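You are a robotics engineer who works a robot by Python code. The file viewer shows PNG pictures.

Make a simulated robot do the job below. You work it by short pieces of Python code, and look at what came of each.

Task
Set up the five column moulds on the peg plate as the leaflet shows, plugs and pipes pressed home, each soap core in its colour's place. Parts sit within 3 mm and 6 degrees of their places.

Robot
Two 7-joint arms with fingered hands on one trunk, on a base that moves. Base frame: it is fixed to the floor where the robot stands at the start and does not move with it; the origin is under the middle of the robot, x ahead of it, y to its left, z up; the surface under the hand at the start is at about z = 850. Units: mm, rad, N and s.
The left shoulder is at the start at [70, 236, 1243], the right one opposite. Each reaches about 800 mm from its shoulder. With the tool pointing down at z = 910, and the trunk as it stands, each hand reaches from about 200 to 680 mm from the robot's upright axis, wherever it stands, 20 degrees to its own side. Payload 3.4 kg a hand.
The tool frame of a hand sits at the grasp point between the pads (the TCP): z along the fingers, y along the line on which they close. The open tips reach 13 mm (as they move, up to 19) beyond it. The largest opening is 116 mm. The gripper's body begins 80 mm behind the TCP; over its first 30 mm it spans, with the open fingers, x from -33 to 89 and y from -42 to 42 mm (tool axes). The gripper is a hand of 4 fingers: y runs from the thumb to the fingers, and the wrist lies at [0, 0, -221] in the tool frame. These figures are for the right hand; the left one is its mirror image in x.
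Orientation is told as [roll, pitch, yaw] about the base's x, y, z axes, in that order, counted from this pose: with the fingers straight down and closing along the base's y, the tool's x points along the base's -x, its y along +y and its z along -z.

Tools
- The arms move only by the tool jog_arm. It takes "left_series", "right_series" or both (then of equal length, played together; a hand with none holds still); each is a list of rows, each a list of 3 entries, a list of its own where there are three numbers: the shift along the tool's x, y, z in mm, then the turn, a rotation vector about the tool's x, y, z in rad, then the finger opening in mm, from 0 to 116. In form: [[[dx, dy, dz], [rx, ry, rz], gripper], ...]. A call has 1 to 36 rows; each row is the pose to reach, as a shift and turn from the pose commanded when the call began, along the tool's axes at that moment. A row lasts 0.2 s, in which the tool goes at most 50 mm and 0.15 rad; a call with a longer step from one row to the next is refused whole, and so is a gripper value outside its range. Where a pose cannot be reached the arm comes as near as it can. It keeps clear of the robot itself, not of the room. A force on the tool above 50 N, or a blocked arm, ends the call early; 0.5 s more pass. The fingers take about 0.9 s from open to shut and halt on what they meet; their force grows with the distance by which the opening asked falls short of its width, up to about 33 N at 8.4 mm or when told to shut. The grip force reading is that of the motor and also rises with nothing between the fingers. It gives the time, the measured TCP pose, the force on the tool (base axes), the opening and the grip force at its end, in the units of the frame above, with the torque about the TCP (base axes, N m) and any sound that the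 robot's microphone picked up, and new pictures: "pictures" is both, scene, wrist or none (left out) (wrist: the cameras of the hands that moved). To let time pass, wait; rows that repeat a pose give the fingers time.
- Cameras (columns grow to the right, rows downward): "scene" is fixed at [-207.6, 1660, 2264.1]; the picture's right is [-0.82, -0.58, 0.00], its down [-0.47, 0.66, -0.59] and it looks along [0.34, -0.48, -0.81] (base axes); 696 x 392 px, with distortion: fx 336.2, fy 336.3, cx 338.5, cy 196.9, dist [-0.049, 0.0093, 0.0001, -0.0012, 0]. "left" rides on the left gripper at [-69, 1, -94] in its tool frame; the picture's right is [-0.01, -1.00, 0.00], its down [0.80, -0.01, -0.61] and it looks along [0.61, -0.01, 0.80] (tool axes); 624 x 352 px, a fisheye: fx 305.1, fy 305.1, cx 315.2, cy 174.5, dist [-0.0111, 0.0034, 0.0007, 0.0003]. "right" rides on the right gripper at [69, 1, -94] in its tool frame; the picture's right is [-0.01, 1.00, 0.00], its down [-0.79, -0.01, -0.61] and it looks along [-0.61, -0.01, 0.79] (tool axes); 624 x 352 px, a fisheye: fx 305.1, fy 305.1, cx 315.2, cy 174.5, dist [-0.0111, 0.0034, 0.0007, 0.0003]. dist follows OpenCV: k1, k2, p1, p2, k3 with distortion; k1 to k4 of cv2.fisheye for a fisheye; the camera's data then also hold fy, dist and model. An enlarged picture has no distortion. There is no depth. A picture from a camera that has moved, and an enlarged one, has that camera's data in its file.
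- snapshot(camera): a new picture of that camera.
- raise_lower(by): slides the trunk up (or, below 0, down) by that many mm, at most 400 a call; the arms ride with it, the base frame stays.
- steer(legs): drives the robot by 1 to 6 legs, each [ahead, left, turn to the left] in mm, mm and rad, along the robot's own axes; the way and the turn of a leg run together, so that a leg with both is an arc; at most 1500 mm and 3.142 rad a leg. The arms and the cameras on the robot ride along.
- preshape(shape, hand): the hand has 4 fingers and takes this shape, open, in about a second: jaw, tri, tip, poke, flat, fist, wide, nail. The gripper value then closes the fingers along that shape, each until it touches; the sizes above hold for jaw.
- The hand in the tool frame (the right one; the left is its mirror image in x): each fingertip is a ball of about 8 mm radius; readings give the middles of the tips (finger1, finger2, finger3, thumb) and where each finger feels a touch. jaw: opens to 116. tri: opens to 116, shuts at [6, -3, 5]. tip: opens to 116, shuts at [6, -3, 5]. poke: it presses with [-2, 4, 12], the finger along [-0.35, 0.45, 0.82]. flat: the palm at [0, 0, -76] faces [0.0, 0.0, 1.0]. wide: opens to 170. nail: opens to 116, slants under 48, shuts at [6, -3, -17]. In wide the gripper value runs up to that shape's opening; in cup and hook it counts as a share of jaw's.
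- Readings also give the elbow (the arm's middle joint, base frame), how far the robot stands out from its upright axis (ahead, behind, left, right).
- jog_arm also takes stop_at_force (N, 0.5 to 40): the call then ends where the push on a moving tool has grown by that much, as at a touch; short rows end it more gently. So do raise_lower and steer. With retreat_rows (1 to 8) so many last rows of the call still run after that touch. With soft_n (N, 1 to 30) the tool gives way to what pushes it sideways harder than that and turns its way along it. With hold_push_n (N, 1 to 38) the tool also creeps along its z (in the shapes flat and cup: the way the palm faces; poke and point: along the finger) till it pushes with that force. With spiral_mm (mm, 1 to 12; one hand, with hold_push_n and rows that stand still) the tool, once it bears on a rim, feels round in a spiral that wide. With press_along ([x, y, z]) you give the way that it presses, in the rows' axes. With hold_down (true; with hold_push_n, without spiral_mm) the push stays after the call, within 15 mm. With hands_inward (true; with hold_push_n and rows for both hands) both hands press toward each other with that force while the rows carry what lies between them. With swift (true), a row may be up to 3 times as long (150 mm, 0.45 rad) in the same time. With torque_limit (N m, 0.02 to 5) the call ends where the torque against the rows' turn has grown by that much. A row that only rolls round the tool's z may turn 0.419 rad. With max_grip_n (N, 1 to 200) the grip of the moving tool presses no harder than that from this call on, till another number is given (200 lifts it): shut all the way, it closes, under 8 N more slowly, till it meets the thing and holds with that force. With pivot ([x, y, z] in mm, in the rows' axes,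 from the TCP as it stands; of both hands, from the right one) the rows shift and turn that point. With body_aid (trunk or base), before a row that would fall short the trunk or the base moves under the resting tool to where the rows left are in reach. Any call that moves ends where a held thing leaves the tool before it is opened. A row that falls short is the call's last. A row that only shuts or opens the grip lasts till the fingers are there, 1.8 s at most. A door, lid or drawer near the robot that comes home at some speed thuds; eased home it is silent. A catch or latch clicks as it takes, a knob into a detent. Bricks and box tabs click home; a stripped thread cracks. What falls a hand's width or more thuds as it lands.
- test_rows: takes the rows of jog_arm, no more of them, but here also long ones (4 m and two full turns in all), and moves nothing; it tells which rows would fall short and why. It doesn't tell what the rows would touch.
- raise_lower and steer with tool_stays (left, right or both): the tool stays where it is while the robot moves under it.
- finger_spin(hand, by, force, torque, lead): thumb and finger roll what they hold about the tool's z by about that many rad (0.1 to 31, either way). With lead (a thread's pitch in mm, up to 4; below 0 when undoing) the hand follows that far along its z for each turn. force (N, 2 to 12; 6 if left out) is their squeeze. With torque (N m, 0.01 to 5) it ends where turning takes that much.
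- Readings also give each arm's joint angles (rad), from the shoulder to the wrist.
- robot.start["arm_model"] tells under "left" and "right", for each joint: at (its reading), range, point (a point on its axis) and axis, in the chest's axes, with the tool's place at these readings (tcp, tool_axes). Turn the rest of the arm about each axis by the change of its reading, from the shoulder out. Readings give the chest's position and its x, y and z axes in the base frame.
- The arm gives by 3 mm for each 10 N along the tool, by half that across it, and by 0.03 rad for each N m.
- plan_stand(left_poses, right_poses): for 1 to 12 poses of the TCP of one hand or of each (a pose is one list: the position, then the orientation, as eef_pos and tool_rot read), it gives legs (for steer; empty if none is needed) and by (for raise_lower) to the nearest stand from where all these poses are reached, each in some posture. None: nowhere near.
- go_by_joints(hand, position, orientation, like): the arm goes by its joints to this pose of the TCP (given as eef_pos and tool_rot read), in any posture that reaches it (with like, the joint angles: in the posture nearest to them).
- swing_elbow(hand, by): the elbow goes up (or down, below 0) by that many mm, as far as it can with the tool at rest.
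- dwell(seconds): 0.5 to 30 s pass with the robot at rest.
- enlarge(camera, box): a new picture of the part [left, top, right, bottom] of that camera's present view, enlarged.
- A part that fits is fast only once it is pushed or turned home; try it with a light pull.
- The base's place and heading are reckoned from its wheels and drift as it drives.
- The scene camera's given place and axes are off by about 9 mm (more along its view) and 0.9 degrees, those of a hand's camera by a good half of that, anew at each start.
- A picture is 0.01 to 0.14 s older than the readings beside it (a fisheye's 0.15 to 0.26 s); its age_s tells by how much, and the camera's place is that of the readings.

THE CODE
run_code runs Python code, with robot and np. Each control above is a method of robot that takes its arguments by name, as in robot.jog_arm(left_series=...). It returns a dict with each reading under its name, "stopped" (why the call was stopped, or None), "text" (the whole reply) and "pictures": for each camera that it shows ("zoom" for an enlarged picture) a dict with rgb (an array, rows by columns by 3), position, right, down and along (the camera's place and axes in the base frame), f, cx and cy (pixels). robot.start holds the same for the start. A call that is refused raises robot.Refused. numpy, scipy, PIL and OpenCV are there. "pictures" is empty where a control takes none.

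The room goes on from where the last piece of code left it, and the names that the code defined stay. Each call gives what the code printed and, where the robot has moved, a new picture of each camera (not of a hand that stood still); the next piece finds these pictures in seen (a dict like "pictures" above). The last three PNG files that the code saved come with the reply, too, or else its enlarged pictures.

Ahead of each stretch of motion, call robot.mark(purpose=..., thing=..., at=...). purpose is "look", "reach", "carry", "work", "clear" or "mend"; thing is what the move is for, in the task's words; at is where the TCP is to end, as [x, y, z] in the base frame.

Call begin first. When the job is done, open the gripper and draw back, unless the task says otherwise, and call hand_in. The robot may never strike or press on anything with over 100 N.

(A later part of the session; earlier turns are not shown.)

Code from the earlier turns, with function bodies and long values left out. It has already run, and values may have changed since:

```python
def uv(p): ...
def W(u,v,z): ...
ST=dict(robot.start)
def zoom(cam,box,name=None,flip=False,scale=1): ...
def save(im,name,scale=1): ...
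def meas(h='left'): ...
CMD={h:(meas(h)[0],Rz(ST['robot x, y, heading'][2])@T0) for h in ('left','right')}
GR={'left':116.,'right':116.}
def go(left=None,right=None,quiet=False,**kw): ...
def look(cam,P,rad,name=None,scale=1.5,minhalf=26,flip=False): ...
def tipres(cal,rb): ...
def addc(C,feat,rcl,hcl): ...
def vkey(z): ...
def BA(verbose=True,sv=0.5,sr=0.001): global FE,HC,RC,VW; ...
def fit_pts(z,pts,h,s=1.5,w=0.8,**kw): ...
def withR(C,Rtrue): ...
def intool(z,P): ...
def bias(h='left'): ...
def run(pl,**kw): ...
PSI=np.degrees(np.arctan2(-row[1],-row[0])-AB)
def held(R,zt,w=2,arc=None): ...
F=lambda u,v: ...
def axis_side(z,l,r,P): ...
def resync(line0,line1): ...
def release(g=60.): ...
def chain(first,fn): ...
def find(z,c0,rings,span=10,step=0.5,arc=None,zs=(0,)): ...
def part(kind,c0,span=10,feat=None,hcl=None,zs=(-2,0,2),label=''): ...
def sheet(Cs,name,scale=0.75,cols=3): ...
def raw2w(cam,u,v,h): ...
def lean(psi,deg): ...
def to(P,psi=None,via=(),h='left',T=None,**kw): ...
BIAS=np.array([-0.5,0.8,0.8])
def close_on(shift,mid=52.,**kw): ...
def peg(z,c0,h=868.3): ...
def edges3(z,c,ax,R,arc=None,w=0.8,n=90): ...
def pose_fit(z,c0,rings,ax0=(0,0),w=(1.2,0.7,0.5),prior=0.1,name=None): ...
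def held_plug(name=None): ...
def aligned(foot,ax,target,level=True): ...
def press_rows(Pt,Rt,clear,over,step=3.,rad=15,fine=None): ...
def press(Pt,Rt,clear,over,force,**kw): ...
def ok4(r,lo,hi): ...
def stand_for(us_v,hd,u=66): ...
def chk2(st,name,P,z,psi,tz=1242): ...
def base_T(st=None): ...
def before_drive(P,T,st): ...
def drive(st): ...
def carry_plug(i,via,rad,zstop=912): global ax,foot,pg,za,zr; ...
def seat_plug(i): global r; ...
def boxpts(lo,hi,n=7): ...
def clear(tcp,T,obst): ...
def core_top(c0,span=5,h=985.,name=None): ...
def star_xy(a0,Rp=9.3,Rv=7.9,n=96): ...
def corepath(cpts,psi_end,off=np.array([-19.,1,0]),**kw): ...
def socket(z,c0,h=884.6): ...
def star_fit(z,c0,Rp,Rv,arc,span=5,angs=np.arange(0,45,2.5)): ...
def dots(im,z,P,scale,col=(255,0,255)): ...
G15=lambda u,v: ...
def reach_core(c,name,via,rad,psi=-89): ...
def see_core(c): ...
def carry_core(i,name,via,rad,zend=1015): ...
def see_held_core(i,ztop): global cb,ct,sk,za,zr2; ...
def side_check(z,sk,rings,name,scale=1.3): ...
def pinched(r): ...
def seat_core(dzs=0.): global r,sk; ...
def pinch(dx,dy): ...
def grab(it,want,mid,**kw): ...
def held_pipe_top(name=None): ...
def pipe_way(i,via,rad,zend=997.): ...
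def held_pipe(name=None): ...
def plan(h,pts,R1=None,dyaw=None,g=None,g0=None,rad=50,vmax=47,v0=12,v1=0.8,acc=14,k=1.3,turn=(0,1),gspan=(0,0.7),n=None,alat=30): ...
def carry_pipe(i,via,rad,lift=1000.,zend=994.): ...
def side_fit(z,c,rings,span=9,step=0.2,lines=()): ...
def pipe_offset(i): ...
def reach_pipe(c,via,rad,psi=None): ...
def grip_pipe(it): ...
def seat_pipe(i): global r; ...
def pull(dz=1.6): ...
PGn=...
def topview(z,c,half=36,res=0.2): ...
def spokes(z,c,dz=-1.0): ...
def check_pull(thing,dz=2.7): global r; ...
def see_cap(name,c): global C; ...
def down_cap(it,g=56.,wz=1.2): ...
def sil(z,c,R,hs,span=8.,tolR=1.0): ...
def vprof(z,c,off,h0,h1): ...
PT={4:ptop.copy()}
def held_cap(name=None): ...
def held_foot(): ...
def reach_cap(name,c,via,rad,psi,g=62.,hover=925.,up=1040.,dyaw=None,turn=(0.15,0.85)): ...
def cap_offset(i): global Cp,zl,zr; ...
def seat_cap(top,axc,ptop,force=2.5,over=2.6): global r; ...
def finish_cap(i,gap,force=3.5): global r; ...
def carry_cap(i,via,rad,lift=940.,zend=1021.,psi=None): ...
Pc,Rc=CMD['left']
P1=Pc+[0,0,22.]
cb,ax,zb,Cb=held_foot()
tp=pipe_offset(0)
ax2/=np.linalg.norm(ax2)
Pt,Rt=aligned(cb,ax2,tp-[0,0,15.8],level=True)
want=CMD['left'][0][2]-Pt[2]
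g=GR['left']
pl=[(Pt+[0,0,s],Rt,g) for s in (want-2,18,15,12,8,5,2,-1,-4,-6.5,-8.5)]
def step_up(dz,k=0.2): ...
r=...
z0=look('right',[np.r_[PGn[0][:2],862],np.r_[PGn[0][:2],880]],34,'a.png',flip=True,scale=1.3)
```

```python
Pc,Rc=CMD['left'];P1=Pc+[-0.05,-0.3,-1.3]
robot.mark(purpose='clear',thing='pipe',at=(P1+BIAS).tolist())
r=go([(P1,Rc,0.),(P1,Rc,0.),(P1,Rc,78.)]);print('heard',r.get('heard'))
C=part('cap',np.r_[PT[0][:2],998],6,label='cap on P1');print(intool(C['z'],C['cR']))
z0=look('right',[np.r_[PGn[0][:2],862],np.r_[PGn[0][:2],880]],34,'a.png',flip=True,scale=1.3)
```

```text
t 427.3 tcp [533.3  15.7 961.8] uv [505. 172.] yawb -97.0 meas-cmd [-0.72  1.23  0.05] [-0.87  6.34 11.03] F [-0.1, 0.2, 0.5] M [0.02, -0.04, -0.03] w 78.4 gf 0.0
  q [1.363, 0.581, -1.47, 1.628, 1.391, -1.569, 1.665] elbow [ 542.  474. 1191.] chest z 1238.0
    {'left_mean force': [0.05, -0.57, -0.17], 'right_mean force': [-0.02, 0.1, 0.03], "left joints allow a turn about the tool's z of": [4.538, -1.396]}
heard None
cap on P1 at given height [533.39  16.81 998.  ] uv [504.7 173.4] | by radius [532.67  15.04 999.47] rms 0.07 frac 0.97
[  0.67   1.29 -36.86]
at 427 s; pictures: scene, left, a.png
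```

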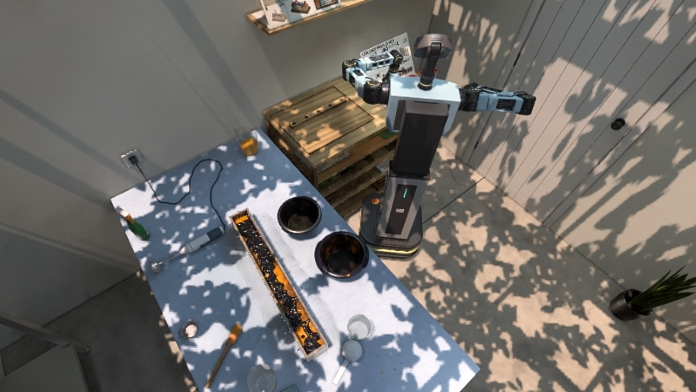

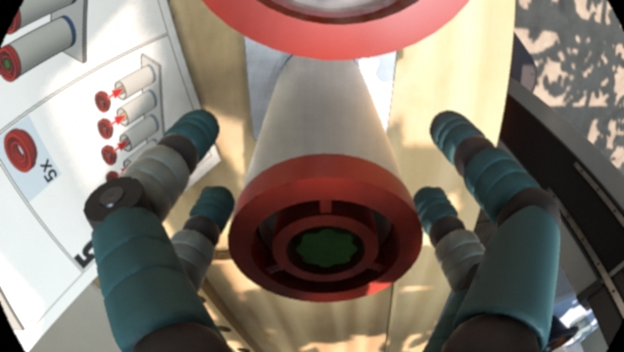

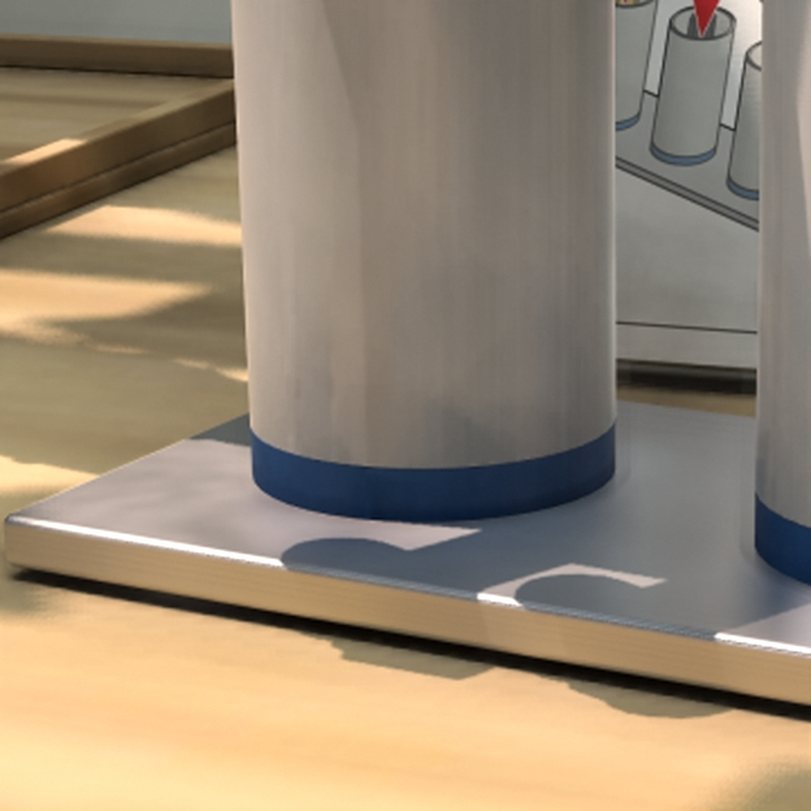

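```python
P=CMD['left'][0]+BIAS;tgt=W(470,285,1095)
pl=to(tgt,psi=PSI,via=[np.r_[P[:2],1060]],rad=[30],v0=10,g=100.,gspan=(0.5,0.95))
print(np.array([uv(p[0]) for p in pl]).round(0).tolist())
robot.mark(purpose='clear',thing='column moulds',at=tgt.tolist());r=run(pl);print('heard',r.get('heard'))
look('right',[np.r_[PGn[0][:2],860],np.r_[PGn[2][:2],1000],np.r_[PGn[2][:2],860]],36,'a.png',flip=True,scale=1.7)
look('right',[np.r_[PGn[3][:2],860],np.r_[PGn[4][:2],1000],np.r_[PGn[4][:2],860]],36,'b.png',flip=True,scale=1.3)
zoom('scene',[255,25,435,205],'c.png',False,1.5)
```

```text
[[506.0, 171.0, 978.0], [506.0, 171.0, 1008.0], [505.0, 174.0, 1046.0], [498.0, 197.0, 1067.0], [486.0, 234.0, 1079.0], [478.0, 262.0, 1087.0], [473.0, 278.0, 1092.0], [471.0, 283.0, 1094.0], [471.0, 284.0, 1094.0]]
t 429.5 tcp [ 533.3  133.  1093.8] uv [470. 284.] yawb -97.1 meas-cmd [-0.36  0.13 -0.4 ] [0.86 7.13 9.  ] F [-0.2, -0.8, -0.6] M [0.01, 0.01, 0.02] w 101.0 gf 0.1
  q [1.518, 0.941, -1.271, 2.131, 1.686, -1.799, 1.827] elbow [ 550.  568. 1242.] chest z 1243.2
    {"left joints allow a turn about the tool's z of": [4.712, -1.222]}
heard None
at 429 s; pictures: scene, left, a.png, b.png, c.png
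```

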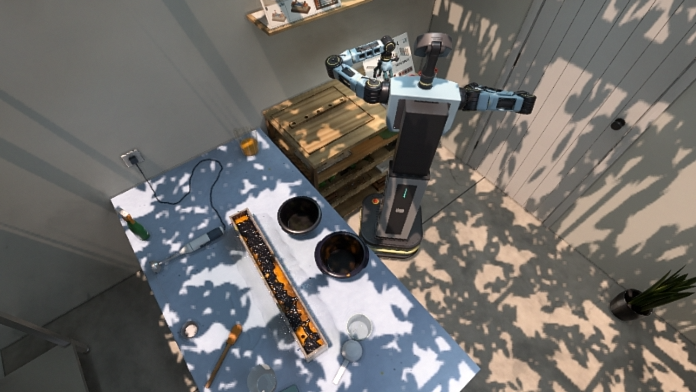

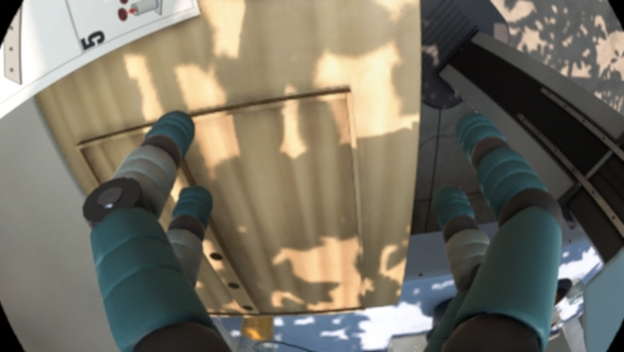

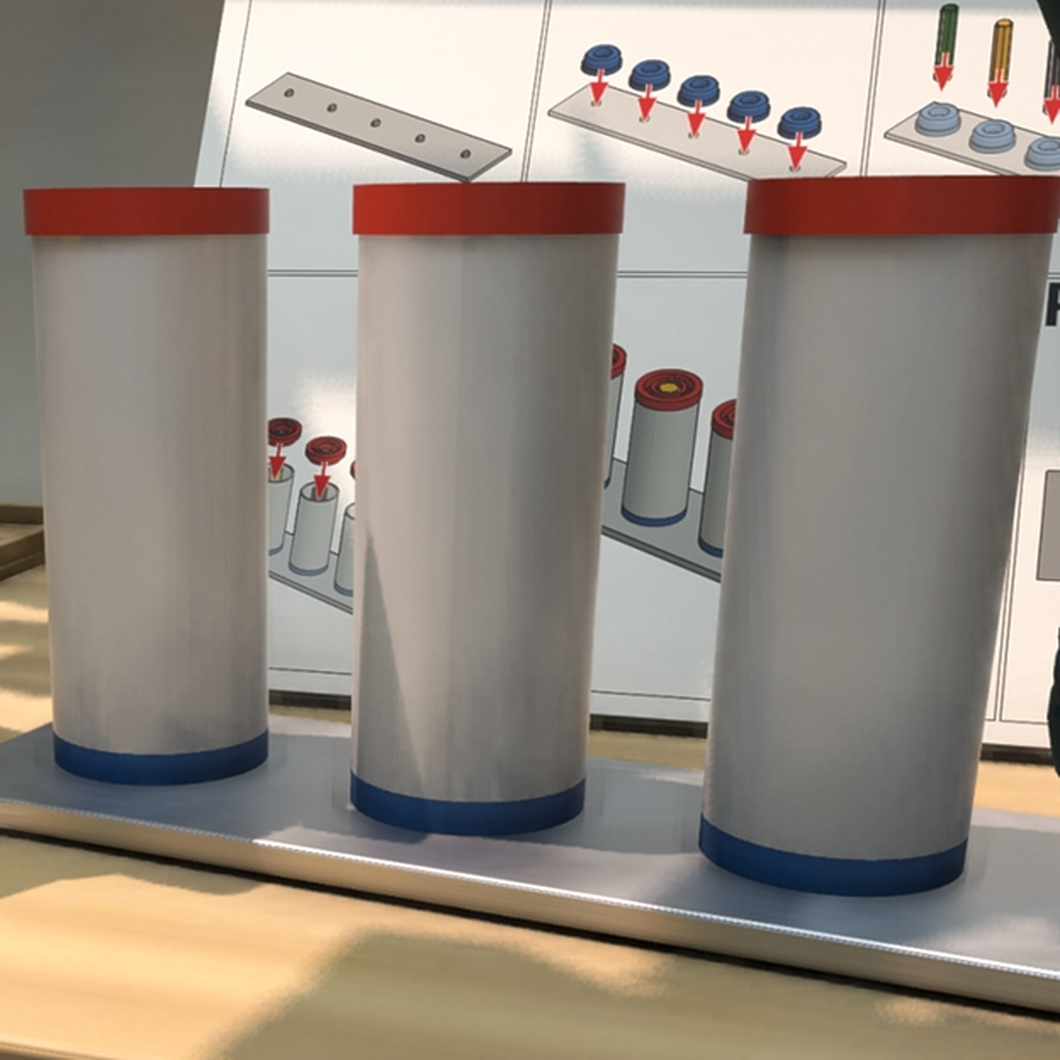

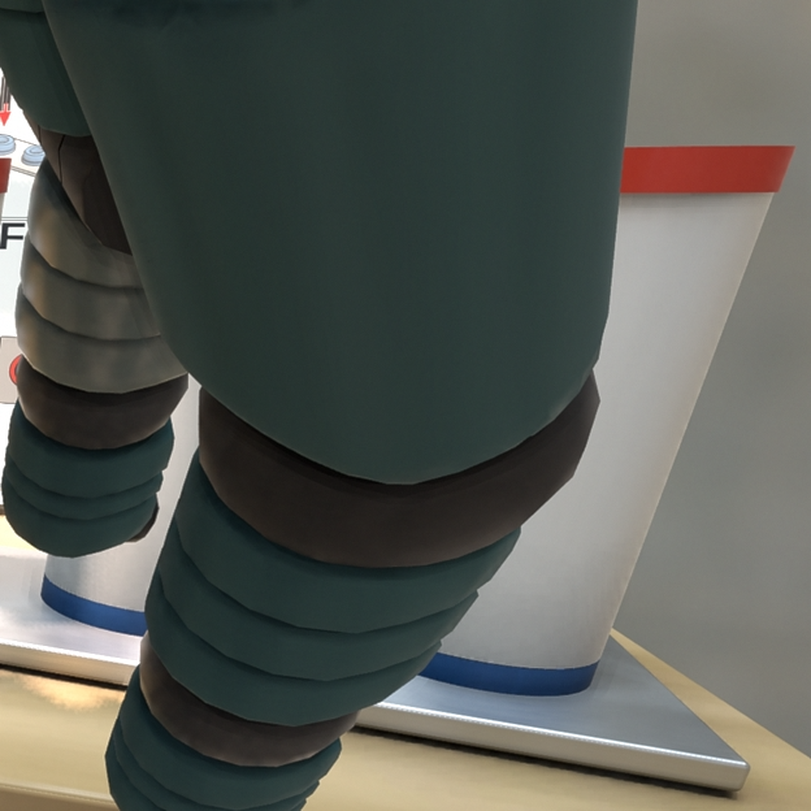

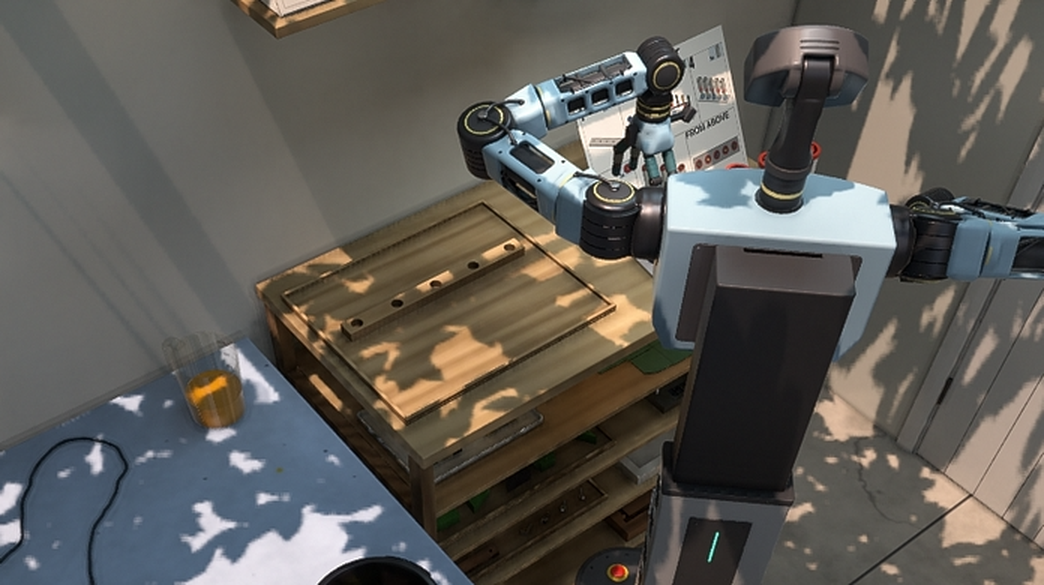

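```python
ims=[]
for i in range(3):
    zq=look('right',[np.r_[PGn[i][:2],862],np.r_[PGn[i][:2],874]],33,minhalf=20);ims.append(zq['rgb'][::-1,::-1])
save(np.hstack(ims),'a.png')
print(ST['left_grip_width'],ST['right_grip_width'],meas()[0])
```

```text
101.0 115.9 [ 533.3  133.  1093.8]
at 429 s; pictures: a.png
```

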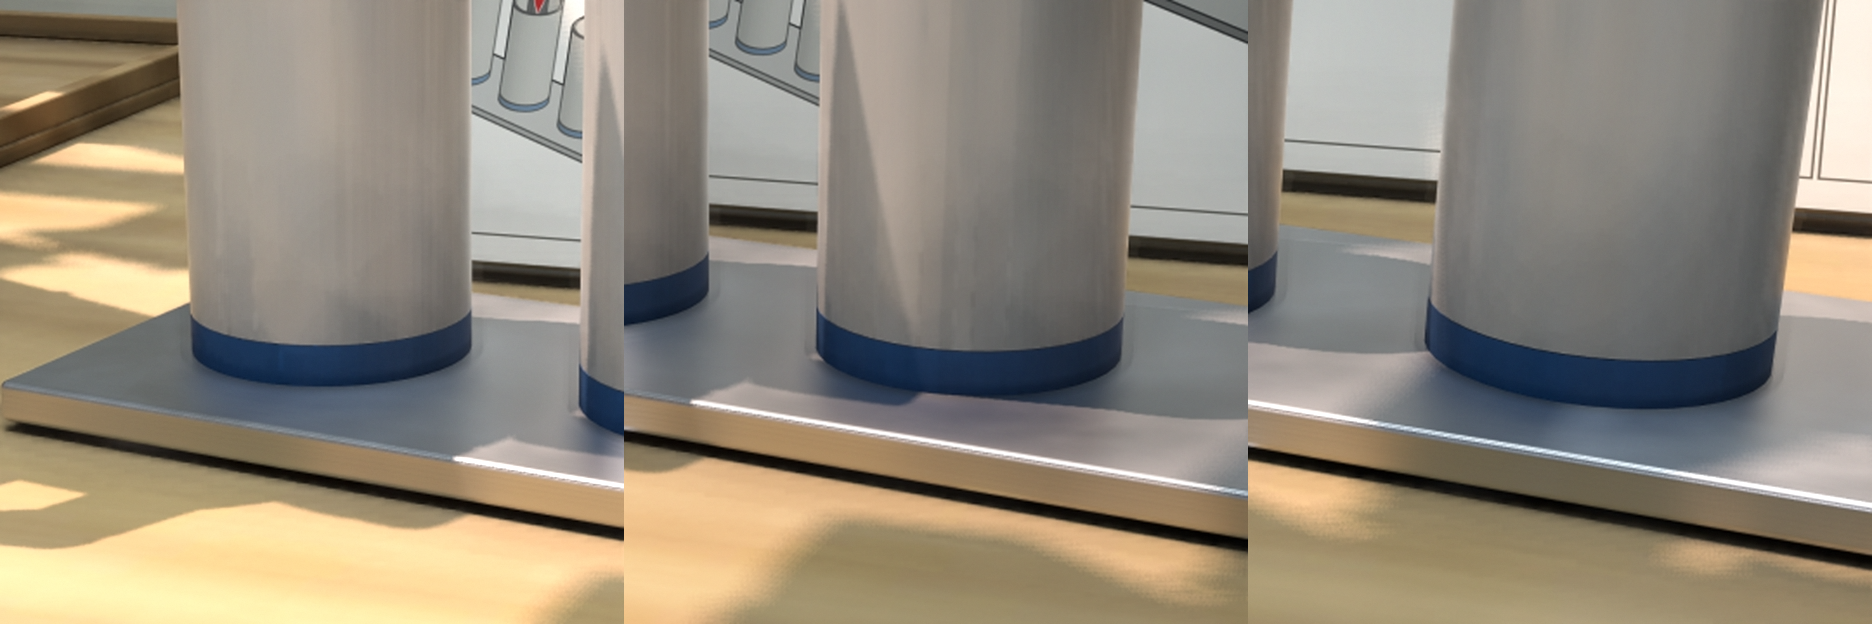

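Request:
hand_in()

```text
Handed in.
```

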